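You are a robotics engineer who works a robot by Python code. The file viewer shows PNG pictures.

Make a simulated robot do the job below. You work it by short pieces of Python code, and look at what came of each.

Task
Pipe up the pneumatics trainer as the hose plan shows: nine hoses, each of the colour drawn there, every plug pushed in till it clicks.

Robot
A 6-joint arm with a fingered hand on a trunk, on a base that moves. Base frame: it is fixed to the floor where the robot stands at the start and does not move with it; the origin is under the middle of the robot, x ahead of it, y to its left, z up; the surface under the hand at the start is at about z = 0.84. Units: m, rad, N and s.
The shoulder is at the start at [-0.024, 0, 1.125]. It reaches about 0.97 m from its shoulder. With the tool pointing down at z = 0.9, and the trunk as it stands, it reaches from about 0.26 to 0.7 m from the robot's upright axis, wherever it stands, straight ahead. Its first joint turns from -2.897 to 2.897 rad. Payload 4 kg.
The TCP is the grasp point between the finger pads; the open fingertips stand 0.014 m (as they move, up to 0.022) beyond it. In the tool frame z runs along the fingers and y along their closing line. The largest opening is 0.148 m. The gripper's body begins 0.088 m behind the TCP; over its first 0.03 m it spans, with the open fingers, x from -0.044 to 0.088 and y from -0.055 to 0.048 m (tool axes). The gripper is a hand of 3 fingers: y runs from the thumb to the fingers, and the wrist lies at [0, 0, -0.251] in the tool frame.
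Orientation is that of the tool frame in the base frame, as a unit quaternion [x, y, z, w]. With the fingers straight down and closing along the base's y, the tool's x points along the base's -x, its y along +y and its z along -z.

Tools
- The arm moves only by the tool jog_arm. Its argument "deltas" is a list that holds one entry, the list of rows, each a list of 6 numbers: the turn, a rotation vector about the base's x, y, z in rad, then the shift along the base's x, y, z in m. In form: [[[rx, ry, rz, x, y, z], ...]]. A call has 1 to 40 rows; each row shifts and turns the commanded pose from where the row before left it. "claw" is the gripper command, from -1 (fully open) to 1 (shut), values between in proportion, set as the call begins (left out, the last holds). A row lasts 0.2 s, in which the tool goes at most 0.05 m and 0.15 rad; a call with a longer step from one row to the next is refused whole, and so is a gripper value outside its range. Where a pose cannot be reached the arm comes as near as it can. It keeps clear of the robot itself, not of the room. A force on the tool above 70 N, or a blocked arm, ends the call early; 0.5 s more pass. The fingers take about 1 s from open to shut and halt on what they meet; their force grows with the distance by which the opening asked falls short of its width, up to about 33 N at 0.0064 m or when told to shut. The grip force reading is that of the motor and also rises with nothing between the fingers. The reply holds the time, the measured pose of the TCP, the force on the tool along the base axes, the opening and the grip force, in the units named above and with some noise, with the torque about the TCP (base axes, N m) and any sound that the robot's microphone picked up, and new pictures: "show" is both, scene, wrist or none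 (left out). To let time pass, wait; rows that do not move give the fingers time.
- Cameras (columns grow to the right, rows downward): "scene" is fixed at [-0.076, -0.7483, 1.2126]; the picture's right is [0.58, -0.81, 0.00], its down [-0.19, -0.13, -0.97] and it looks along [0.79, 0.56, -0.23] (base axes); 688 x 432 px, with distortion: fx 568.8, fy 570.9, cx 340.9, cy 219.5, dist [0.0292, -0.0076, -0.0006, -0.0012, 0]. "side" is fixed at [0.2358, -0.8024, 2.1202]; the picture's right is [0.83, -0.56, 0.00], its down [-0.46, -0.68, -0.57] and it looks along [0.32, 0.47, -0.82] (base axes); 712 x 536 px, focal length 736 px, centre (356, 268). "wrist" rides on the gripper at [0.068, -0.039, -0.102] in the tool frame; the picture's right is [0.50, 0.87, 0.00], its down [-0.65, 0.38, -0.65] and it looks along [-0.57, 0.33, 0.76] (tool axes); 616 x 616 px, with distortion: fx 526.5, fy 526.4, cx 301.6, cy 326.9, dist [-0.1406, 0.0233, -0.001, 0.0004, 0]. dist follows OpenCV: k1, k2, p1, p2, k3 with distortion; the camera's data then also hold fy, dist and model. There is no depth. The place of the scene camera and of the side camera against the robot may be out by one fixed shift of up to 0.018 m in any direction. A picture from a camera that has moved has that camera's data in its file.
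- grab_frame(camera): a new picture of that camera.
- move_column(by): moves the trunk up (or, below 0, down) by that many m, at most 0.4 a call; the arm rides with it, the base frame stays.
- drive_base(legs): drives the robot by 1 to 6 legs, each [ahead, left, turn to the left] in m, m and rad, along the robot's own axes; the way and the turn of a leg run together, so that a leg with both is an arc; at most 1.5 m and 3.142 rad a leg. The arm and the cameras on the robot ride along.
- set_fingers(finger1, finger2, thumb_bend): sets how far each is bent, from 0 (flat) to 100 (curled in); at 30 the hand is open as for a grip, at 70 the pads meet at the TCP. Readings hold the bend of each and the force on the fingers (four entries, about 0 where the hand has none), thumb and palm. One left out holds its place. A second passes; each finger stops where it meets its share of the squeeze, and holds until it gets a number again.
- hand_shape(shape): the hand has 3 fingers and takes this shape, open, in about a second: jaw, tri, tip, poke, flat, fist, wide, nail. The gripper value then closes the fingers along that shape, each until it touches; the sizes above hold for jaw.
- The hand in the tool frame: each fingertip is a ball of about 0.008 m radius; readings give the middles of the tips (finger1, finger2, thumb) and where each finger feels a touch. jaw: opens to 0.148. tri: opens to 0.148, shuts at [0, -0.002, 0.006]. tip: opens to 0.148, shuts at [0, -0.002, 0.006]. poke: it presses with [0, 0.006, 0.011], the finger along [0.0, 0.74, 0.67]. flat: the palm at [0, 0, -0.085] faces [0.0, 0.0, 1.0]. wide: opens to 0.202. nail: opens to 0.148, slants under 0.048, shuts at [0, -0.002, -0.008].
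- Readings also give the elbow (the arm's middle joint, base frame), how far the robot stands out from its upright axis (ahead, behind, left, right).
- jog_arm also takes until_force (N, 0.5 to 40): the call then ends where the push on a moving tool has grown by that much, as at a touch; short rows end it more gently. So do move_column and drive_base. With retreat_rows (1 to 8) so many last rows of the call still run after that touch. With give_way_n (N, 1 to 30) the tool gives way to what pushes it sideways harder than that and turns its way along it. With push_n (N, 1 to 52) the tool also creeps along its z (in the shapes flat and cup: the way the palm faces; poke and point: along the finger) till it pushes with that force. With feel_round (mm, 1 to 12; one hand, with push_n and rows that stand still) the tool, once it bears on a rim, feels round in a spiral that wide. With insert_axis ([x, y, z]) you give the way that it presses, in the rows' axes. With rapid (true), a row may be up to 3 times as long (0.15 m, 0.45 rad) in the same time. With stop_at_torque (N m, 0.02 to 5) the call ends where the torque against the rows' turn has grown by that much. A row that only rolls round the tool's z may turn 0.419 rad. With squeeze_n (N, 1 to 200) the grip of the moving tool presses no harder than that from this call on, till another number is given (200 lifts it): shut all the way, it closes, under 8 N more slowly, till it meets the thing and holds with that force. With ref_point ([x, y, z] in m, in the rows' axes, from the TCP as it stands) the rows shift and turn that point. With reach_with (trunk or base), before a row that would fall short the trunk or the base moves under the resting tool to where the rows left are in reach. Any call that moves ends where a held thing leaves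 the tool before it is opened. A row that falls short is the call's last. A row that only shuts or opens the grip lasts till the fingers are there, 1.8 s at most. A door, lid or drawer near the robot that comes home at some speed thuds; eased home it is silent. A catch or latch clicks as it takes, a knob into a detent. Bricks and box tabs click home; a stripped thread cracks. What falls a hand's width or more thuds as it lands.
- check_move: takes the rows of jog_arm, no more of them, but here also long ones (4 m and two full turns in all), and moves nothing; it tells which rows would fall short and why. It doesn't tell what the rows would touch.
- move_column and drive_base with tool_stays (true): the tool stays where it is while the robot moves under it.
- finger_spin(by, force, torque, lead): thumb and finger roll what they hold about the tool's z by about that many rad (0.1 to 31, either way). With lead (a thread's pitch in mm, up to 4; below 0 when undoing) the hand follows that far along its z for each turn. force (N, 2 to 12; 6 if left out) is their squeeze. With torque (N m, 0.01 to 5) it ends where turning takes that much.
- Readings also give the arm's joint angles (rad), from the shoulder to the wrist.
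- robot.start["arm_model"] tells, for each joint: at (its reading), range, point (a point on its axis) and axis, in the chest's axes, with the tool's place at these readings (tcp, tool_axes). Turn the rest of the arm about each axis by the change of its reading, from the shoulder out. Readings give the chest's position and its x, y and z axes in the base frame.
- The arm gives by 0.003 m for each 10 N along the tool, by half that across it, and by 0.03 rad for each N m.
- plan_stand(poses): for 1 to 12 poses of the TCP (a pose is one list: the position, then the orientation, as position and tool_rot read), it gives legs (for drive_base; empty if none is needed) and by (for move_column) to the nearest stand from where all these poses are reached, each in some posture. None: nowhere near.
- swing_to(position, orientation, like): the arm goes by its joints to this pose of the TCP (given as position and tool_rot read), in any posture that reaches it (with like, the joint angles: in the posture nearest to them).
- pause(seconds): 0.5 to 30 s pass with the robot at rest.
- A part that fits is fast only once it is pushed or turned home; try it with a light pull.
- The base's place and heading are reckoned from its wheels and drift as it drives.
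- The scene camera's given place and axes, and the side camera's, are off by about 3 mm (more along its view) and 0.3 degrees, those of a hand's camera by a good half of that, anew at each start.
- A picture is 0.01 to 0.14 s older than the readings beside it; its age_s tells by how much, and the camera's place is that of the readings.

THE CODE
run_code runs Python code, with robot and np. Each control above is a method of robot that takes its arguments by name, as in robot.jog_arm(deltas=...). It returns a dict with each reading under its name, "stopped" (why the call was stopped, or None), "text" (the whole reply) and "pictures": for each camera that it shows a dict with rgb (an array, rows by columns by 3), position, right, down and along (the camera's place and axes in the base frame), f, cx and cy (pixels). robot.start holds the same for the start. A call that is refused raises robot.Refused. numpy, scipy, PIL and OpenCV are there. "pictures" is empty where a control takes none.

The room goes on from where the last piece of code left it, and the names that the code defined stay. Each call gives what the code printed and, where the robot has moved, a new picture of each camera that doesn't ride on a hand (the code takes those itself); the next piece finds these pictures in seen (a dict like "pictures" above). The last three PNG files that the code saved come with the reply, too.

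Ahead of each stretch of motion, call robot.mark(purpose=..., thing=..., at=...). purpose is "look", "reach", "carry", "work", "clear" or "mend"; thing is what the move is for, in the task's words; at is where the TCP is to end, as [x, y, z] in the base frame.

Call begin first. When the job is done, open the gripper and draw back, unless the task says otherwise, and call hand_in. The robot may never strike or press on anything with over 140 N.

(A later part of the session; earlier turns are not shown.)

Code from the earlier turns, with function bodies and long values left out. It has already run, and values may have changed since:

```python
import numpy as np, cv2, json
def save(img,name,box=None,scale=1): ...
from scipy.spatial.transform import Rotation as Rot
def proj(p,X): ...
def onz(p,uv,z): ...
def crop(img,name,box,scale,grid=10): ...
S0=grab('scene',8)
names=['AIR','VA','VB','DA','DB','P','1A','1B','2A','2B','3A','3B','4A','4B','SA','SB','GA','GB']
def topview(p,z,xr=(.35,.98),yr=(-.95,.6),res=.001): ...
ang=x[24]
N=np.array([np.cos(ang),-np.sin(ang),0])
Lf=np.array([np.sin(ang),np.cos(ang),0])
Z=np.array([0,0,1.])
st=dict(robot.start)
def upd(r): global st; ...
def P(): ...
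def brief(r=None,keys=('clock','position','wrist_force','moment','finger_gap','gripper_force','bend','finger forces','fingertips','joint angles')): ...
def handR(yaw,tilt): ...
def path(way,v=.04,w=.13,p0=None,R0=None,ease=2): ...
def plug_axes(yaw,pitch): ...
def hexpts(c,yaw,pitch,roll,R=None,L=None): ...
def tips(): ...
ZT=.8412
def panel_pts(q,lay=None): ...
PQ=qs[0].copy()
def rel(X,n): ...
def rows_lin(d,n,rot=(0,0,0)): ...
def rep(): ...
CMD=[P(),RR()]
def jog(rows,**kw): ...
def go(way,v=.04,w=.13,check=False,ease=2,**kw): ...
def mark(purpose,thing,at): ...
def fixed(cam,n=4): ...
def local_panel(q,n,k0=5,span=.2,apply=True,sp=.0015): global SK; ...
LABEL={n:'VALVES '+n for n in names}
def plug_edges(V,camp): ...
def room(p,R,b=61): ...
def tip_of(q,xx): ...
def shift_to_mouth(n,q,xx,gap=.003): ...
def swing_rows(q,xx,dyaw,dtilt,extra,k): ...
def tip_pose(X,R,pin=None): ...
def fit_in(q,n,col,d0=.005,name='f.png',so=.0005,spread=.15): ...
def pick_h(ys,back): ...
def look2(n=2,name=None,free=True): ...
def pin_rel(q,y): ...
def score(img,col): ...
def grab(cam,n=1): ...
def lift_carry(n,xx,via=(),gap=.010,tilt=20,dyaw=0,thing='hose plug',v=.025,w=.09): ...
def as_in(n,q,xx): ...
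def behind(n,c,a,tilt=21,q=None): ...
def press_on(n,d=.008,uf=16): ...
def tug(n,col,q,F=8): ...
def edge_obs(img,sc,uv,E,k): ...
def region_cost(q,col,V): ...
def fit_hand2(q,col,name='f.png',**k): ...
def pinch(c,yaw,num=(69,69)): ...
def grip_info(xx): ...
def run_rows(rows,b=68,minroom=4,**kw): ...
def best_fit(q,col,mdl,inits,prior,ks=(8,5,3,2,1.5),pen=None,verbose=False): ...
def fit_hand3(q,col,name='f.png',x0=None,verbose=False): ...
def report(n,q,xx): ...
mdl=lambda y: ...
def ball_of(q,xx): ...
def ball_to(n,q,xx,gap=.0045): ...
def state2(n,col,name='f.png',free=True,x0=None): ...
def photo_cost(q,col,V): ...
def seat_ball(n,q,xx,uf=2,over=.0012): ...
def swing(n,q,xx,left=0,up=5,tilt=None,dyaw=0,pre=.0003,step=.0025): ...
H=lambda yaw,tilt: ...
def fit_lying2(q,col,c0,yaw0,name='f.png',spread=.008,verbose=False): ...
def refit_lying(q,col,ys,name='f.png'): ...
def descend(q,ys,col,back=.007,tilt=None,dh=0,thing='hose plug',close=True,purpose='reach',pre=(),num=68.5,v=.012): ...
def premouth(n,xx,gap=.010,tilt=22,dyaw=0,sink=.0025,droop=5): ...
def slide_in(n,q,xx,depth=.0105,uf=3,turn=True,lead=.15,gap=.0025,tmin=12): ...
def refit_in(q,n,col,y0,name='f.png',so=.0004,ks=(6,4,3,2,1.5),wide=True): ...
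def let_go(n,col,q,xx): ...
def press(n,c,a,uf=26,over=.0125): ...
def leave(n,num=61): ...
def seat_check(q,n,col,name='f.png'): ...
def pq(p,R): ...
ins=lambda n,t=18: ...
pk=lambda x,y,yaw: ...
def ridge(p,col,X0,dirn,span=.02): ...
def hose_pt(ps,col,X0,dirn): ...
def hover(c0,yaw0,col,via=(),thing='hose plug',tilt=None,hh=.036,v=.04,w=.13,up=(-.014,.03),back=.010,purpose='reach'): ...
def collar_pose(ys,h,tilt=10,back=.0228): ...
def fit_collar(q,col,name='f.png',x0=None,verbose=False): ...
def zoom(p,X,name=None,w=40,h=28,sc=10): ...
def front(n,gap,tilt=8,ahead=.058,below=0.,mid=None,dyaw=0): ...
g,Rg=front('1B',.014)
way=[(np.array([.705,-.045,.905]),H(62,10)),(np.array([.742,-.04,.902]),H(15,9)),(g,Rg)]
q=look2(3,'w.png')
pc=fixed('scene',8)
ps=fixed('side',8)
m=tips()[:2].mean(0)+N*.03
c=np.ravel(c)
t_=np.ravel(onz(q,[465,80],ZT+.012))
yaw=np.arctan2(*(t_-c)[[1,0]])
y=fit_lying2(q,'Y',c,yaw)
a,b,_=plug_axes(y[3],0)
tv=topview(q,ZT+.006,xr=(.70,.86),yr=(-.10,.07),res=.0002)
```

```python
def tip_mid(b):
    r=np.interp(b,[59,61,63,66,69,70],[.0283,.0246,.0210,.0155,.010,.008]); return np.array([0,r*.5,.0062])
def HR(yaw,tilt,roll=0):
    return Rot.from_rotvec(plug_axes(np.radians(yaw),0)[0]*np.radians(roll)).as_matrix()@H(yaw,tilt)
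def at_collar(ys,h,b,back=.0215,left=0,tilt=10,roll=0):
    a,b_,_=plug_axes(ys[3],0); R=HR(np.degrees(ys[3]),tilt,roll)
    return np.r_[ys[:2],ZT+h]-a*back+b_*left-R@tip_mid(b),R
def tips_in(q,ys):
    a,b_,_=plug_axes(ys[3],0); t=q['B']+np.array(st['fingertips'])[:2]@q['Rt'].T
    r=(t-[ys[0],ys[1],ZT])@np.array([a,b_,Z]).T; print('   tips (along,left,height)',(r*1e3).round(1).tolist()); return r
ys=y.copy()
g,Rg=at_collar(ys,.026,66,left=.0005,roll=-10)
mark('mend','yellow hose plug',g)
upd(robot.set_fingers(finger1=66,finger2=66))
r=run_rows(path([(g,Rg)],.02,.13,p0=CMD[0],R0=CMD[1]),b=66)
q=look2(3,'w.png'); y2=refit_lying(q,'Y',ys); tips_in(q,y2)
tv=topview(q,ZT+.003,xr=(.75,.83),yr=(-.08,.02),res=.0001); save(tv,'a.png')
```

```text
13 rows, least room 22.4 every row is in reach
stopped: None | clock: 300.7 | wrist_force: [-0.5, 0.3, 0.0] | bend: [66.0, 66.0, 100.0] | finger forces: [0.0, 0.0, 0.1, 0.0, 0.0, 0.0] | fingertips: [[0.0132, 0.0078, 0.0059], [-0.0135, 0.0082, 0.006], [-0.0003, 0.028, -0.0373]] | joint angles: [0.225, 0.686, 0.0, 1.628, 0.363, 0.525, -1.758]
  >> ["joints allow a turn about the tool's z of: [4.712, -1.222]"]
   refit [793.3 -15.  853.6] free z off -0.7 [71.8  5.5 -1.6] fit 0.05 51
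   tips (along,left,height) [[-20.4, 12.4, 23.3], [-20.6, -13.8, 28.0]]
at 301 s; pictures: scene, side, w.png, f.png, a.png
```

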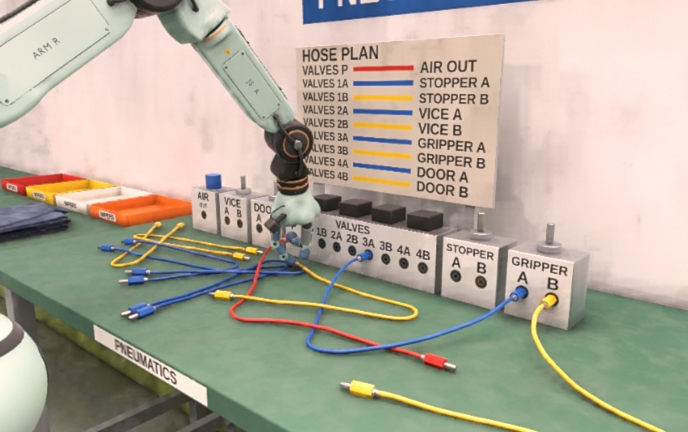

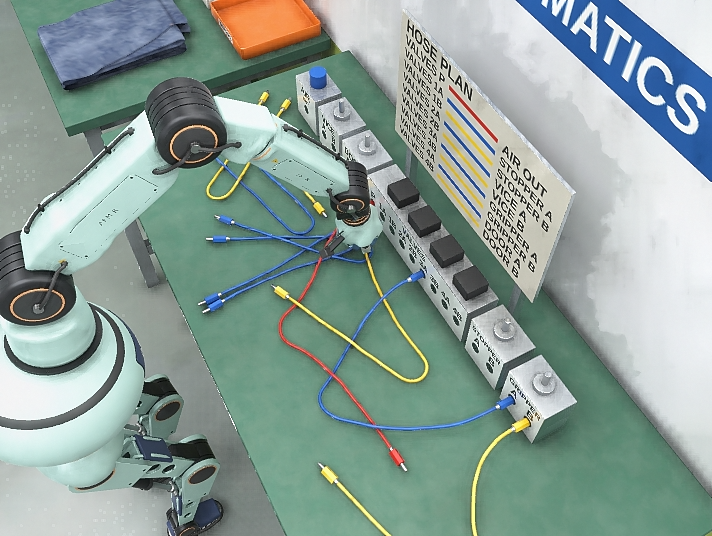

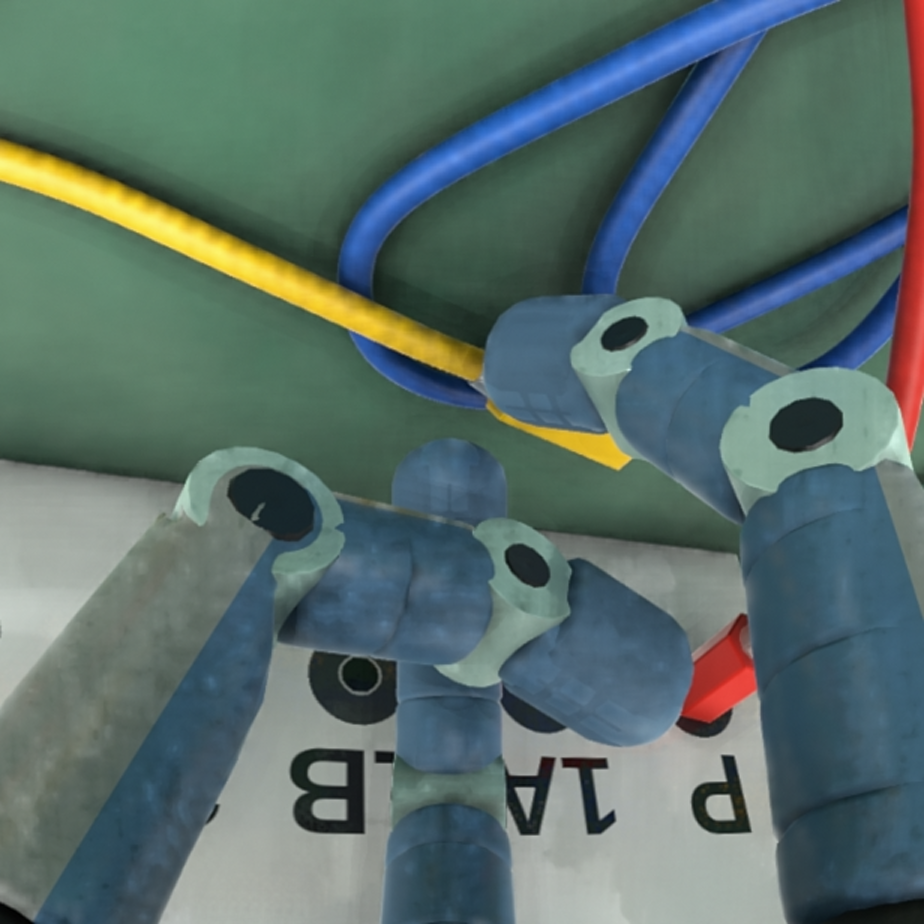

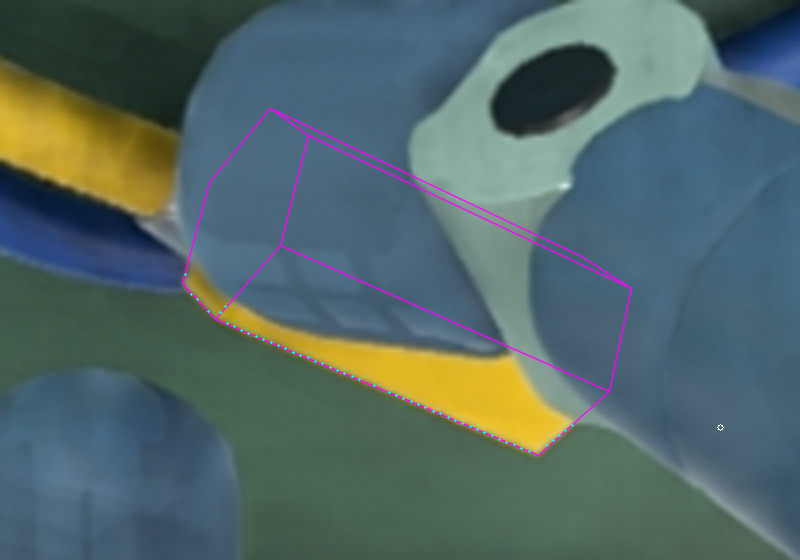

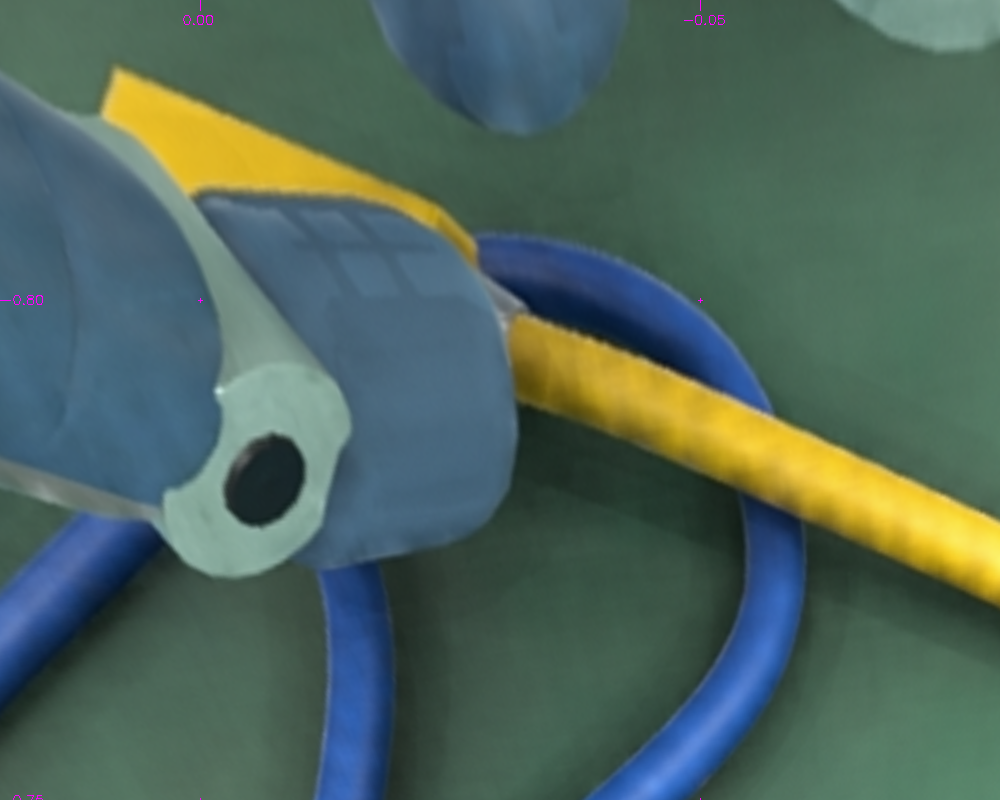

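```python
ys=y2.copy(); ys[:2]=(y2[:2]*2+y[:2])/3; ys[3]=(y2[3]+y[3])/2
g,Rg=at_collar(ys,.0108,66,back=.0212,left=.002,roll=-10); off=(CMD[0]-q['B'])*.5
mark('mend','yellow hose plug',g)
r=go([(g+off+Z*.007,Rg),(g+off,Rg)],v=.005,w=.1,until_force=3,ease=1); brief(keys=('clock','wrist_force','finger forces'))
q=look2(3,'w.png',free=False); y2=refit_lying(q,'Y',ys); tips_in(q,y2)
```

```text
stopped: None | clock: 302.2 | wrist_force: [0.0, -0.3, 1.4] | finger forces: [1.7, 0.0, 0.1, 0.0, 0.0, 0.0]
  >> ['touch: [[0.0123, 0.0024, 0.0155], -, -]', "joints allow a turn about the tool's z of: [4.712, -1.222]"]
   refit [793.3 -15.2 853.6] free z off -0.9 [71.1  4.8 -9.7] fit 0.05 112
   tips (along,left,height) [[-22.3, 13.1, 8.6], [-21.6, -11.7, 13.1]]
at 302 s; pictures: scene, side, w.png, f.png
```

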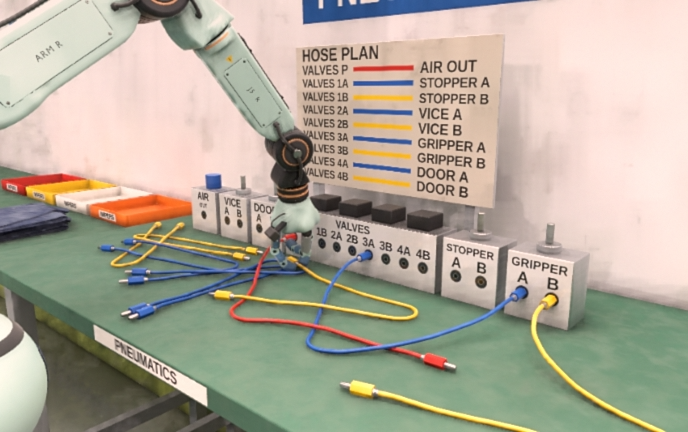

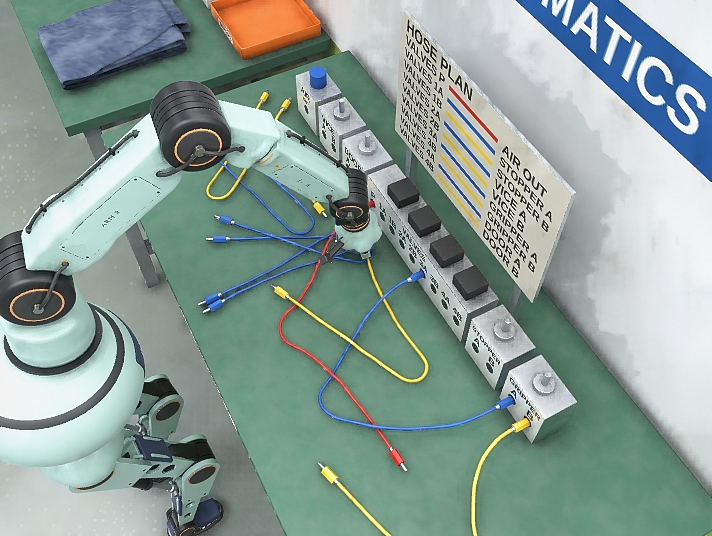

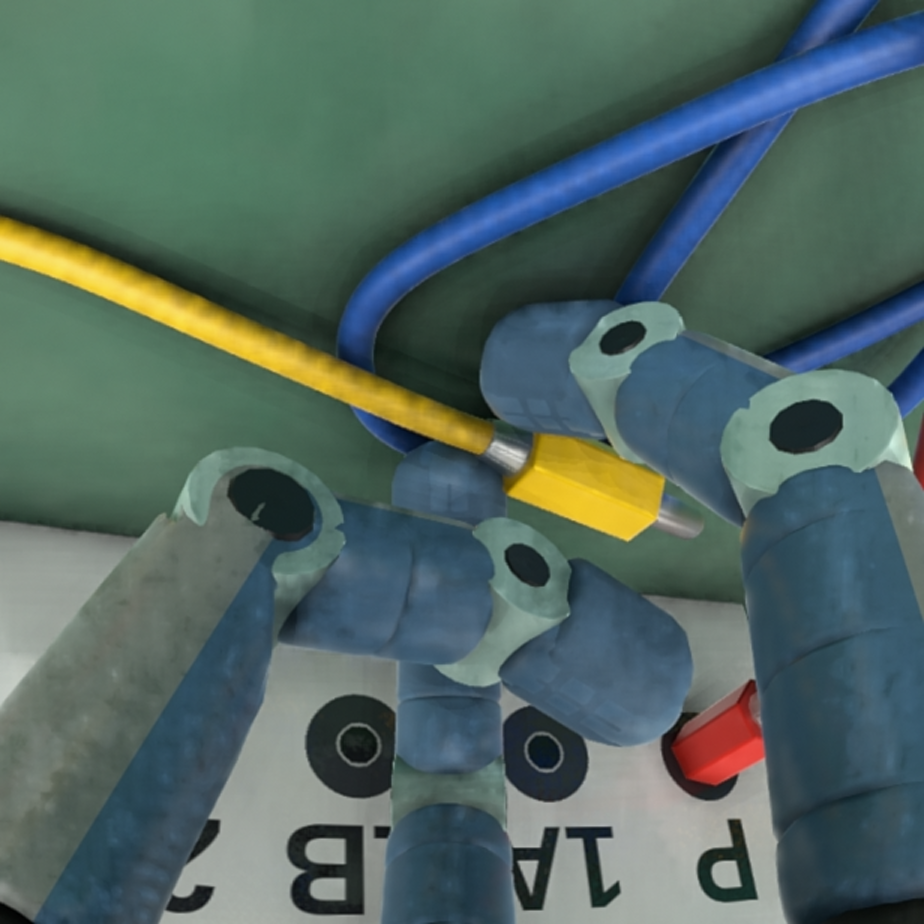

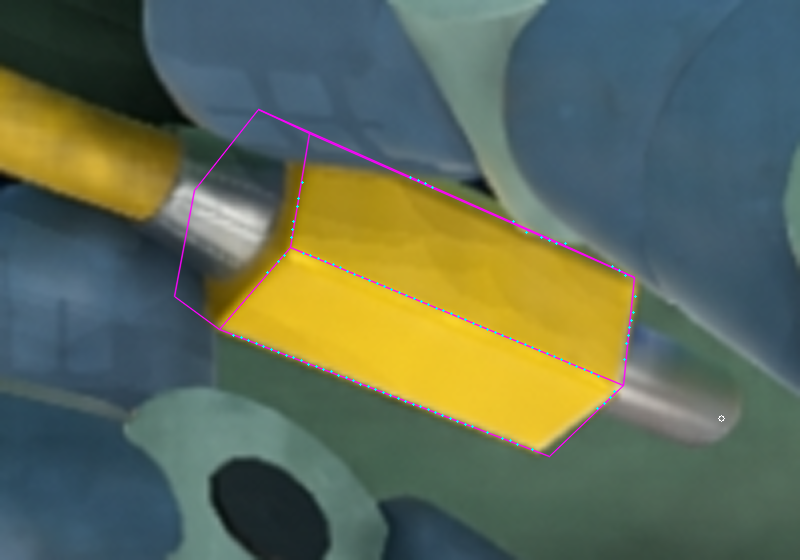

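```python
upd(robot.set_fingers(finger1=75,finger2=75)); brief(keys=('clock','wrist_force','bend','finger forces','fingertips'))
q0=look2(3,free=False); tips_in(q0,y2)
ft=np.array(st['fingertips']); print('half gap',np.linalg.norm(ft[0]-ft[1])*500)
mark('mend','yellow hose plug',P()+Z*.03)
r=jog([[0,0,0,0,0,d_] for d_ in (.002,.004,.007,.009,.008)]); brief(keys=('clock','position','wrist_force','bend','finger forces','fingertips'))
ft=np.array(st['fingertips']); print('half gap',np.linalg.norm(ft[0]-ft[1])*500)
q=look2(3); pc=fixed('scene',6)
save(np.hstack([crop(q0['rgb'],None,(180,180,480,400),3,0),crop(q['rgb'],None,(180,180,480,400),3,0)]),'w.png'); zoom(pc,tips()[:2].mean(0),'s.png');
```

```text
stopped: None | clock: 303.5 | wrist_force: [-0.2, 0.5, 0.3] | bend: [71.0, 71.0, 100.0] | finger forces: [0.2, 0.1, 0.0, 0.0, 0.0, 0.0] | fingertips: [[0.0095, -0.0011, 0.0033], [-0.0086, -0.001, 0.0027], [-0.0003, 0.028, -0.0373]]
  >> ['mean force: [-0.1, 0.33, 0.27]']
   tips (along,left,height) [[-30.3, 11.5, 8.8], [-30.4, -6.2, 12.6]]
half gap 9.055109055113581
stopped: None | clock: 304.9 | position: [0.7813, -0.0418, 0.8831] | wrist_force: [-0.5, 0.2, 0.4] | bend: [71.0, 71.0, 100.0] | finger forces: [0.1, 0.1, 0.1, 0.0, 0.0, 0.0] | fingertips: [[0.0095, -0.0011, 0.0033], [-0.0093, -0.0018, 0.0027], [0.0002, 0.0278, -0.0401]]
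  >> ["joints allow a turn about the tool's z of: [4.712, -1.222]"]
half gap 9.411296403790498
at 305 s; pictures: scene, side, w.png, s.png
```

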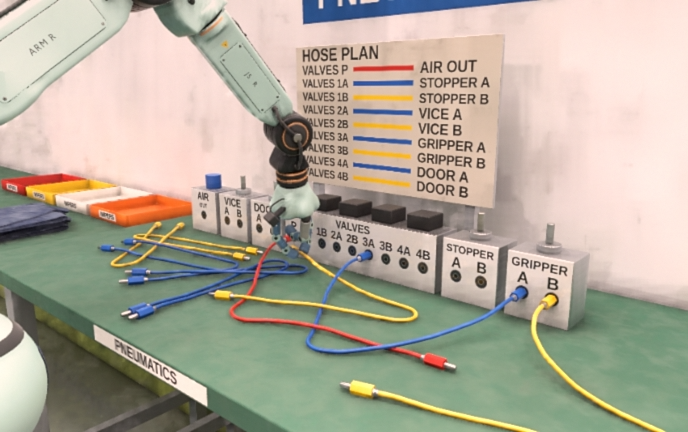

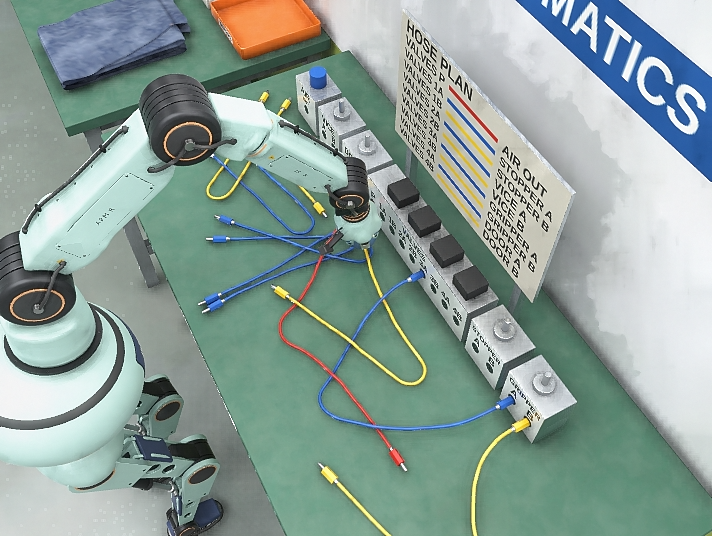

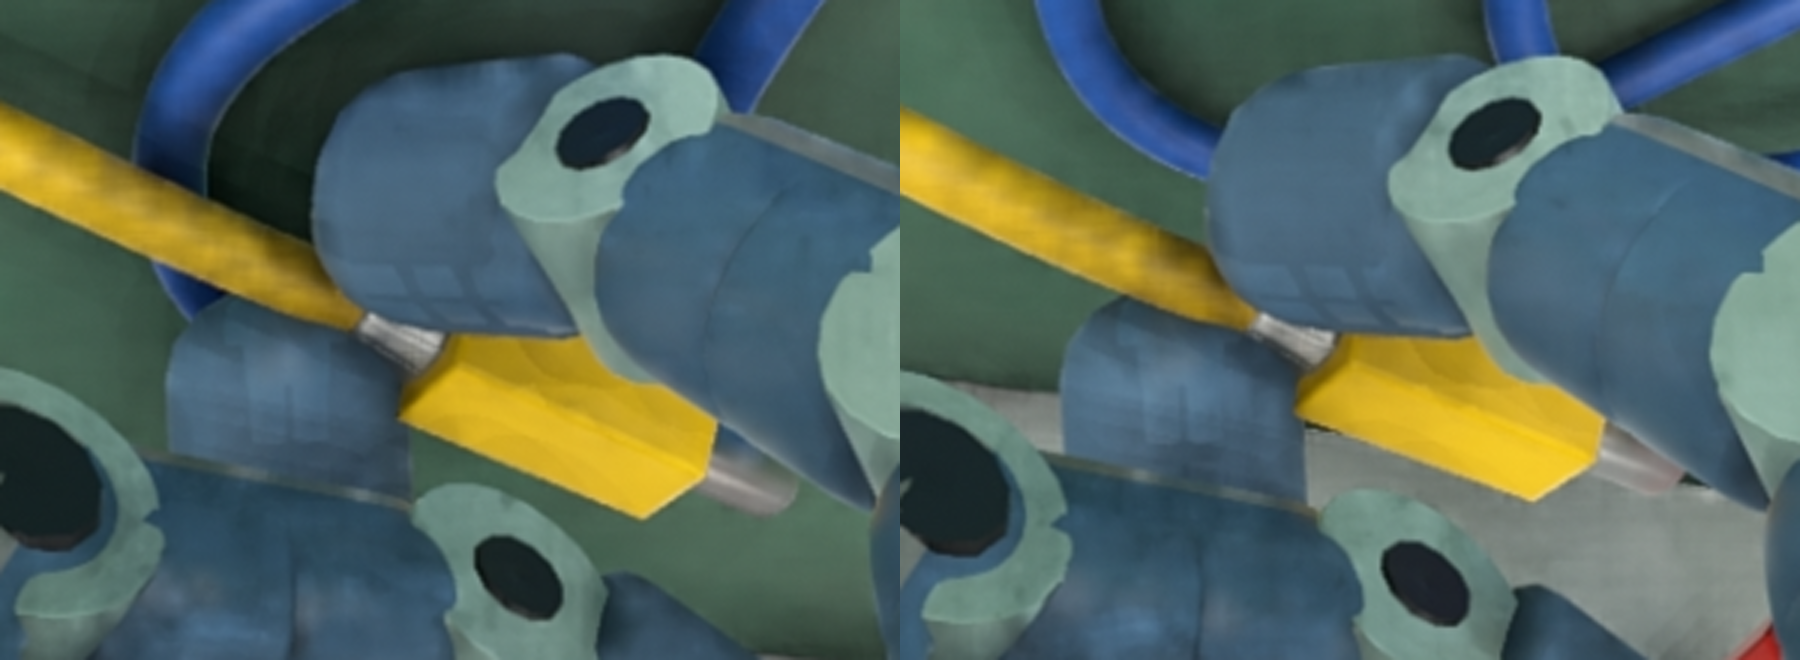

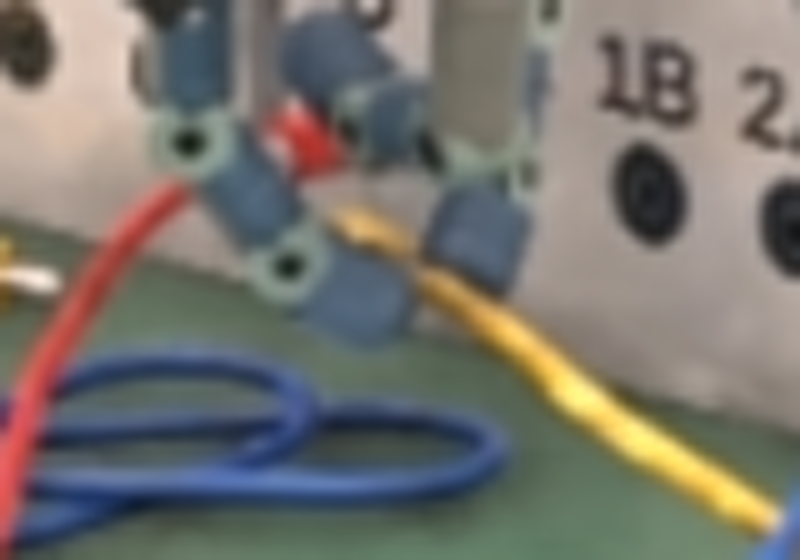

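```python
xx=fit_collar(q,'Y'); x_first=xx.copy()
def front2(n,xx,gap,dpitch=0,dyaw=0,roll=0,tmin=2):
    """hand pose that puts the held plug level and square, its tip gap before the mouth"""
    tilt=max(tmin,np.degrees(np.arcsin(-0+plug_tilt(xx)))+dpitch)
    Rt=HR(-np.degrees(ang)+dyaw,tilt,roll); a=plug_axes(np.pi/2+xx[3],xx[4])[0]
    return SK[n]-N*gap-Rt@(xx[:3]+.03*a),Rt
plug_tilt=lambda xx: np.sin(xx[4])
g,Rg=front2('1B',xx,.012); print(g,np.degrees(xx[4]),room(g,Rg,70))
way=[(np.array([.745,-.025,.905]),HR(66,8,-6)),(np.array([.70,-.012,.912]),HR(45,6,-2)),(np.array([.715,-.022,.905]),HR(15,5)),(np.array([.752,-.036,.895]),HR(-2,5)),(g,Rg)]
mark('carry','yellow hose plug to VALVES 1B',g)
r=run_rows(path(way,.02,.11,p0=CMD[0],R0=CMD[1]),b=70); rep()
def state3(n,col,x0=None,free=True):
    q=look2(3,free=free); local_panel(q,n); ft=np.array(st['fingertips']); print('   half gap',round(np.linalg.norm(ft[0]-ft[1])*500,1))
    xx=fit_collar(q,col,x0=x0)
    if xx is not None: report(n,q,xx)
    save(q['rgb'],'w.png',scale=1.5); return q,xx
q,xx=state3('1B','Y',x0=xx)
```

```text
at collar: centre [-0.7 19.1  5.3] along,side,below [20.6  1.  -2.3] yaw,pitch,roll [ 5.1 12.8  7.3] fit 0.06 92 sd [0.6 0.5 0.8 0.5 0.6 0.5]
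[ 0.7887 -0.0387  0.886 ] 12.797078782032228 (np.float64(35.9), 24)
17 rows, least room 35.1 every row is in reach
stopped: None | clock: 308.7 | wrist_force: [0.2, 0.5, -0.1] | bend: [72.0, 71.0, 100.0] | finger forces: [0.4, 0.1, 0.0, 0.0, 0.0, 0.0] | fingertips: [[0.0057, -0.0037, 0.0038], [-0.0118, -0.005, 0.0028], [0.0009, 0.0275, -0.0378]] | joint angles: [0.159, 0.653, 0.0, 1.634, 0.054, 0.503, -0.082]
  >> ['touch: [[0.0058, 0.0014, 0.0055], -, -]', "joints allow a turn about the tool's z of: [2.967, -2.793]"]
   tips rel [-65.6   0.5  -3.5] thumb [-43.5   4.6  43.5] F(N,L,Z) [ 0.1  0.5 -0.1]
   seen ['1A', '2B', '3B'] panel shift (N,L,Z) [-2.1  0.7  0.2] res 0.7
   half gap 8.8
at collar: centre [-1.3 17.2  7.7] along,side,below [22.1 -0.3  0.3] yaw,pitch,roll [-5.3 10.7  1.5] fit 0.08 58 sd [0.8 0.6 1.1 0.6 0.7 1. ]
tip rel 1B [-13.6   5.2  -3.1] meets face at [ 6.4 -2.6] dir left,up deg [5.2 2. ] room 36.3
   grip along,below 22.1 0.4
at 309 s; pictures: scene, side, f.png, w.png
```

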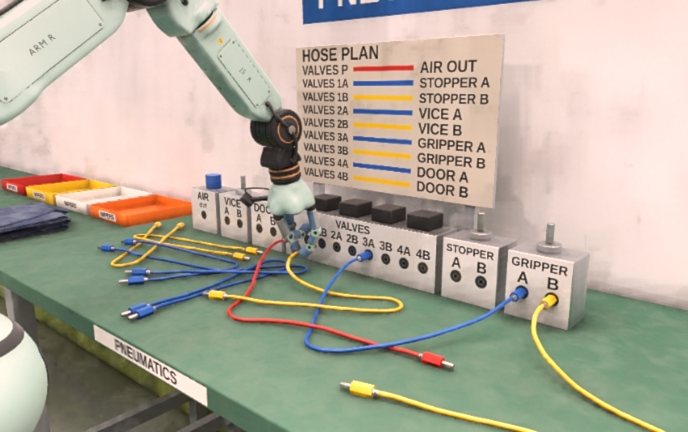

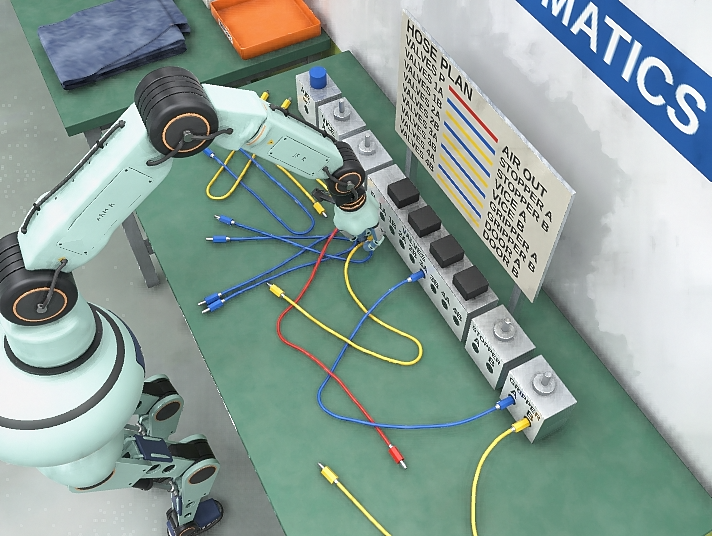

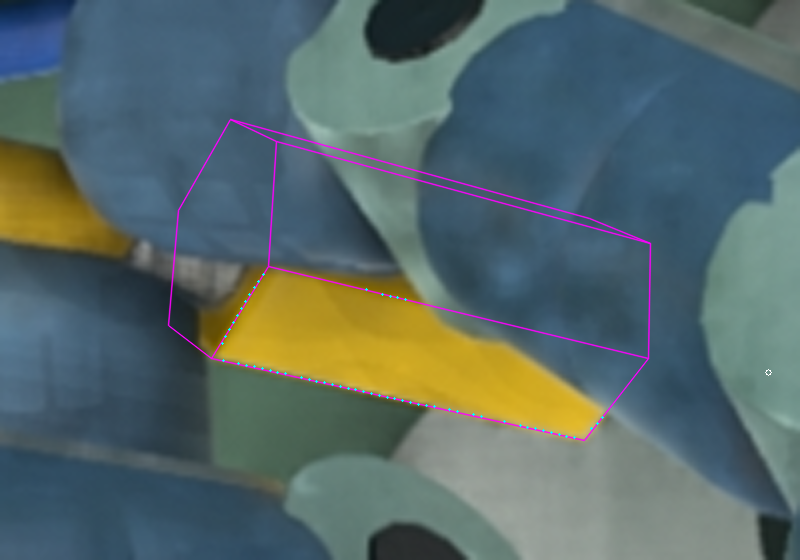

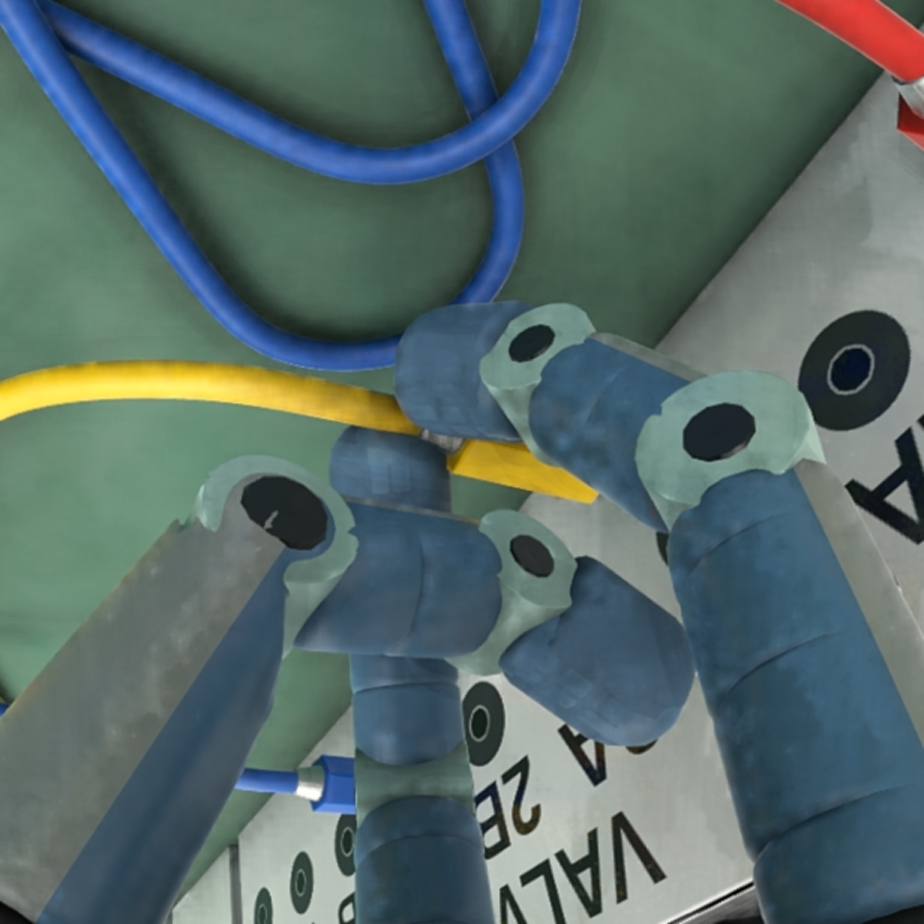

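```python
def square(n,q,xx,gap=.003,gain=1.,tmin=2,dl=0,dz=0):
    t,aw=tip_of(q,xx); tl=q['Rt'].T@(t-q['T']); l0,u0=np.arctan2(aw@Lf,aw@N),np.arcsin(aw[2]); t0=np.arcsin(CMD[1][:,2]@N)
    du=min(u0*gain,t0-np.radians(tmin)); R1=Rot.from_rotvec(Lf*du).as_matrix()@Rot.from_rotvec(-Z*l0*gain).as_matrix()@CMD[1]
    m=SK[n]-N*gap+Lf*dl+Z*dz; T0=CMD[0]+CMD[1]@tl; return T0+(m-t)-R1@tl,R1
p1,R1=square('1B',q,xx,gap=.004); mark('carry','yellow hose plug to VALVES 1B',p1)
go([(p1,R1)],v=.005,w=.04,ease=1); rep()
q,xx=state3('1B','Y',x0=xx)
pc=fixed('scene',8); zoom(pc,SK['1B']-N*.02,'s.png',30,20,14);
```

```text
tips rel [-56.8  -1.8   0.4] thumb [-31.1  -0.4  48. ] F(N,L,Z) [-0.8  0.2 -0.2]
   seen ['1A', '2B'] panel shift (N,L,Z) [-1.4  0.4  0.4] res 0.9
   half gap 9.1
at collar: centre [-0.9 17.   6.1] along,side,below [22.4  0.  -0.1] yaw,pitch,roll [-8.3  6.4  3.9] fit 0.05 52 sd [1.1 0.6 1.5 1.  1.1 1.6]
tip rel 1B [-4.8  3.   3.4] meets face at [3.3 3.7] dir left,up deg [3.5 4. ] room 24.4
   grip along,below 22.4 0.1
at 310 s; pictures: scene, side, f.png, w.png, s.png
```

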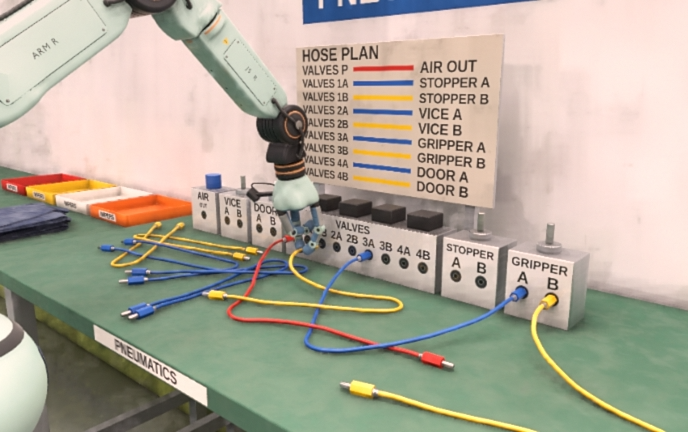

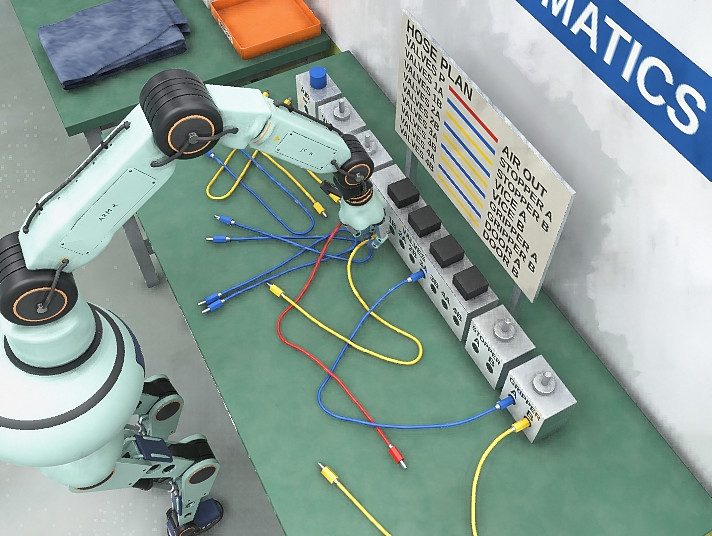

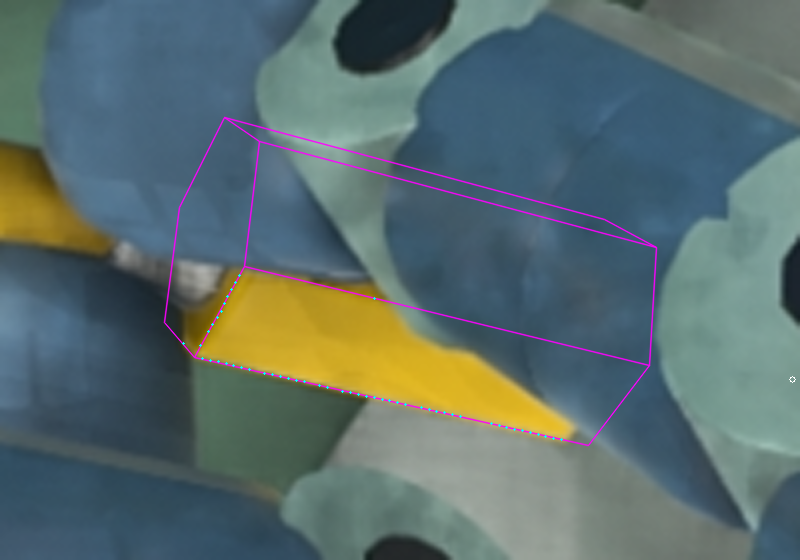

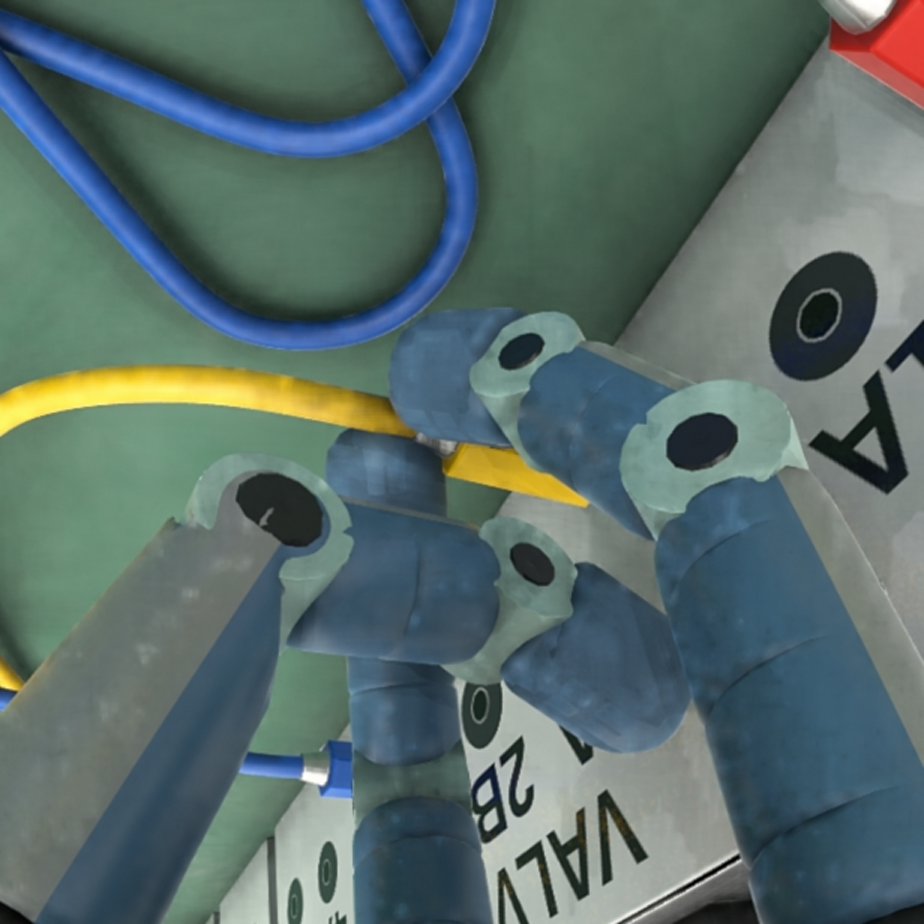

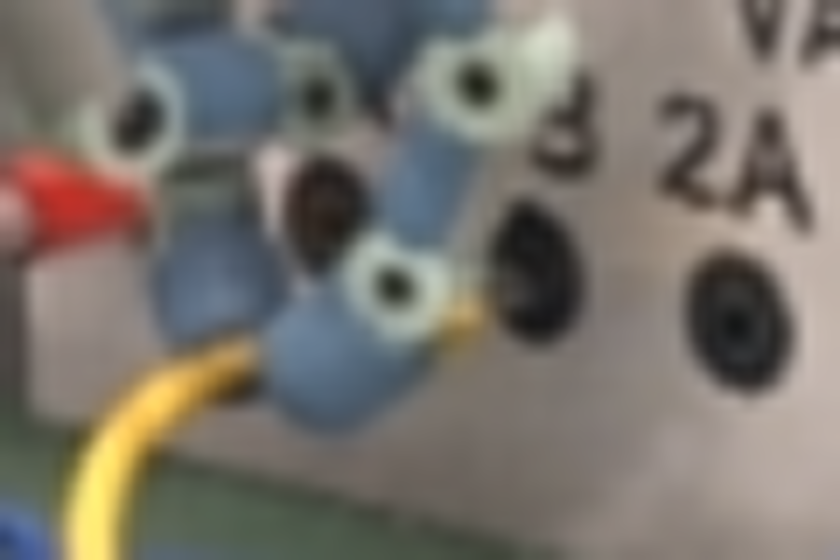

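```python
print(type(S0), S0.keys() if isinstance(S0,dict) else None)
ref=robot.start['pictures']['scene']['rgb'].astype(np.float32)
def ring_px(img,p,X):
    g=img.astype(np.float32).mean(2); u=proj(p,X)[0]
    for it in range(4):
        x0,y0=int(u[0])-9,int(u[1])-9; pt=g[y0:y0+19,x0:x0+19]; yy,xs=np.mgrid[y0:y0+19,x0:x0+19]
        e=proj(p,[X+Lf*.011,X+Z*.011])-proj(p,X)[0]; A=np.linalg.inv(e.T); d=np.stack([xs-u[0],yy-u[1]],-1)@A.T; r=np.hypot(d[...,0],d[...,1])
        bg=np.median(pt[(r>1.3)&(r<1.6)]); fg=np.median(pt[r<.8]); w=np.clip((bg-pt)/(bg-fg),0,1)*(r<1.4)
        u=np.array([(w*xs).sum(),(w*yy).sum()])/w.sum()
    return u
base=panel_pts(PQ); RPX={}
for n in names:
    RPX[n]=ring_px(ref,pc,base[n]); print(n,RPX[n].round(2),(RPX[n]-proj(pc,base[n])[0]).round(2),(ring_px(pc['rgb'],pc,base[n])-RPX[n]).round(2))
save(ref.astype(np.uint8),'a.png',box=(180,180,600,340),scale=3)
```

```text
<class 'dict'> dict_keys(['position', 'right', 'down', 'along', 'f', 'cx', 'cy', 'fy', 'dist', 'model', 'age_s', 'rgb'])
AIR [203.46 214.39] [-0.08  0.04] [-0.01 -0.  ]
VA [226.79 220.08] [0.01 0.1 ] [-0.01  0.01]
VB [239.33 223.15] [0.17 0.16] [0.01 0.03]
DA [258.78 227.97] [-0.03  0.21] [0.05 0.03]
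DB [272.85 231.3 ] [0.18 0.18] [0.05 0.07]
code170:8: RuntimeWarning: divide by zero encountered in divide
  bg=np.median(pt[(r>1.3)&(r<1.6)]); fg=np.median(pt[r<.8]); w=np.clip((bg-pt)/(bg-fg),0,1)*(r<1.4)
code170:8: RuntimeWarning: invalid value encountered in divide
  bg=np.median(pt[(r>1.3)&(r<1.6)]); fg=np.median(pt[r<.8]); w=np.clip((bg-pt)/(bg-fg),0,1)*(r<1.4)
P [293.6  236.22] [0.13 0.06] [nan nan]
1A [307.25 239.7 ] [0.21 0.24] [-0.68 -1.01]
1B [321.45 243.04] [0.22 0.14] [0.35 0.16]
2A [336.26 246.6 ] [0.19 0.1 ] [-0.34 -0.1 ]
2B [351.79 250.26] [ 0.18 -0.02] [0.05 0.07]
3A [368.1  254.23] [ 0.2 -0. ] [-0.59  1.12]
3B [385.32 258.62] [0.32 0.23] [-0.06  0.05]
4A [403.37 262.86] [0.39 0.1 ] [-0.03 -0.04]
4B [422.31 267.57] [0.4  0.21] [ 0.01 -0.03]
SA [455.33 275.62] [0.54 0.26] [-0.01 -0.06]
SB [480.45 281.65] [0.62 0.19] [ 0.01 -0.08]
GA [521.53 291.72] [0.85 0.32] [-0.32  1.88]
GB [551.24 298.91] [0.87 0.27] [0.01 2.09]
at 310 s; pictures: a.png
```

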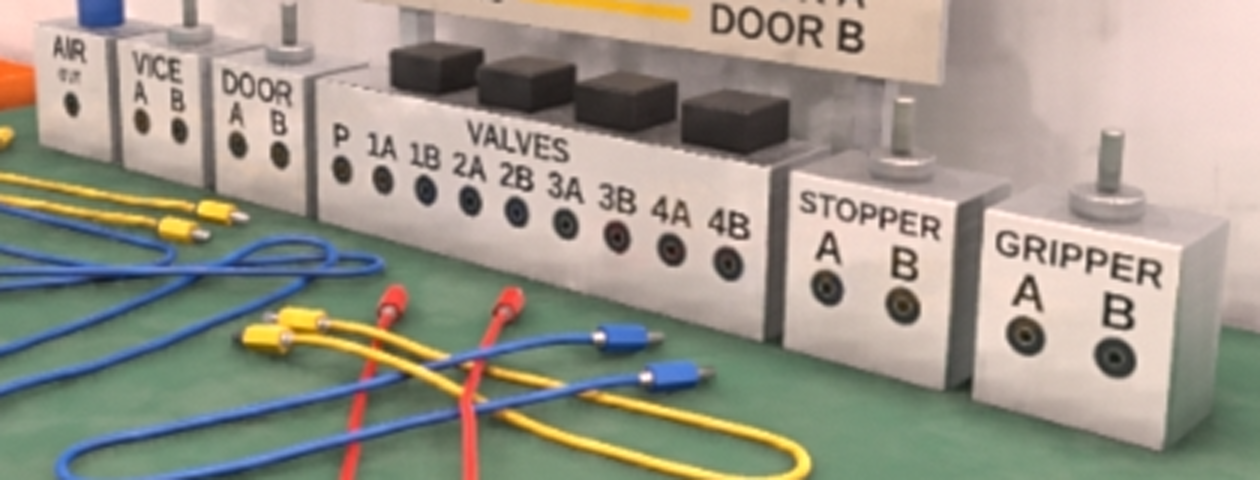

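```python
def sproj(p,n,X): return proj(p,X)-proj(p,SK[n])[0]+RPX[n]
def scene_overlay(n,q,xx,pc,name='s.png',sc=28):
    t,aw=tip_of(q,xx); u=RPX[n].astype(int); box=(u[0]-20,u[1]-9,u[0]+10,u[1]+11); f=lambda v: tuple(np.round((v-box[:2]+.5)*sc-.5).astype(int))
    g=(np.clip(pc['rgb'].astype(np.float32)/190,0,1)**.6*255).astype(np.uint8)
    im0=crop(g,None,box,sc,0); im=im0.copy(); V=q['T']+hexpts(xx[:3],np.pi/2+xx[3],xx[4],xx[5])@q['Rt'].T; uv=sproj(pc,n,V)
    for i,j,s in plug_edges(V,pc['position']): cv2.line(im,f(uv[i]),f(uv[j]),(255,0,255),1,cv2.LINE_AA)
    e=sproj(pc,n,[t-aw*.016,t-aw*.003]); rpx=.003*pc['f']/((t-pc['position'])@pc['along'])*sc
    cv2.line(im,f(e[0]),f(e[1]),(0,255,255),1); cv2.circle(im,f(e[1]),int(rpx),(0,255,255),1); cv2.drawMarker(im,f(RPX[n]),(0,255,0),cv2.MARKER_CROSS,14,1)
    d=sproj(pc,n,[t,t+Z*.001,t+Lf*.001,t+N*.001]); print('   zoom px per mm: Z',((d[1]-d[0])*sc).round(1),'L',((d[2]-d[0])*sc).round(1),'N',((d[3]-d[0])*sc).round(1))
    save(np.hstack([im0,im]),name)
pc=fixed('scene',12); scene_overlay('1B',q,xx,pc)
```

```text
zoom px per mm: Z [ -0.2 -12.9] L [-9.6 -2.3] N [ 9.2 -2.7]
at 310 s; pictures: s.png
```

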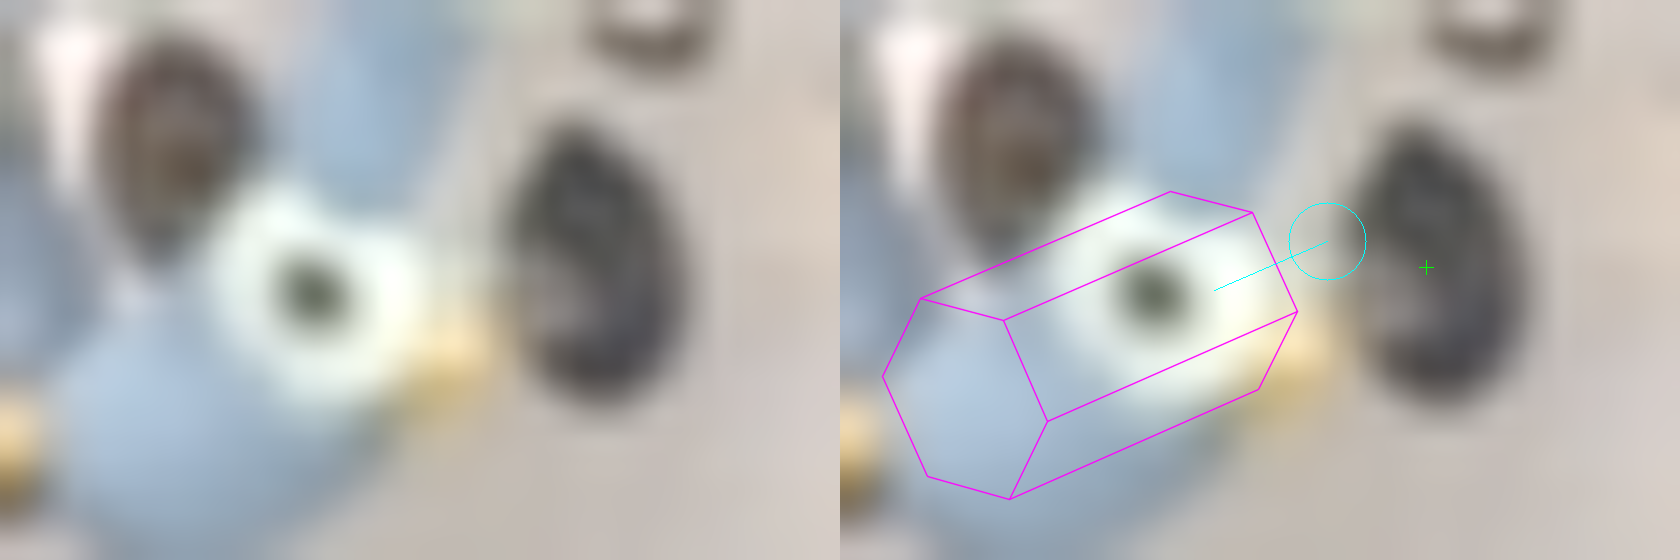

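```python
t0=rel(tips()[:2].mean(0),'1B'); mark('work','plug into '+LABEL['1B'],CMD[0]+N*.021)
r=jog(rows_lin(N*.018,8),until_force=3); brief(keys=('clock','wrist_force','bend','finger forces','fingertips')); rep()
q=look2(3,'w.png',free=False); local_panel(q,'1B'); x2=fit_collar(q,'Y',x0=xx); report('1B',q,x2); pc=fixed('scene',8); scene_overlay('1B',q,x2,pc)
```

```text
stopped: stopped in row 5: the force on the tool changed by as much as was asked; the commanded pose now lies on the row's line, as far along as the tool got | clock: 311.5 | wrist_force: [-0.8, -0.1, -0.1] | bend: [73.0, 70.0, 100.0] | finger forces: [0.7, 0.0, 0.0, 0.0, 0.0, 0.1] | fingertips: [[0.0031, -0.0055, 0.0037], [-0.015, -0.0053, 0.0044], [0.0002, 0.0275, -0.0375]]
  >> ['touch: [[0.0036, 0.0009, 0.0052], -, -]', "joints allow a turn about the tool's z of: [2.967, -2.967]", "stopped in row 5: the force on the tool changed by as much as was asked; the commanded pose now lies on the row's line, as far along as the tool got"]
   tips rel [-53.1  -4.4  -1.5] thumb [-27.9  -0.2  45.3] F(N,L,Z) [-0.8 -0.2 -0.1]
   seen ['1A'] panel shift (N,L,Z) [-2.4 -0.5 -0.3] res 0.1
at collar: centre [-7.6 13.4 10.7] along,side,below [20.1 -0.  -0.6] yaw,pitch,roll [  5.1  21.  -13.1] fit 0.06 41 sd [1.7 0.9 2.1 3.7 3.7 1.5]
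tip rel 1B [ -3.  -10.8 -10.3] meets face at [-11.3 -10.8] dir left,up deg [ -9.6 -10.5] room 19.6
   grip along,below 20.1 0.6
   zoom px per mm: Z [ -0.1 -12.9] L [-9.8 -2.5] N [ 9.2 -2.8]
at 311 s; pictures: scene, side, w.png, f.png, s.png
```

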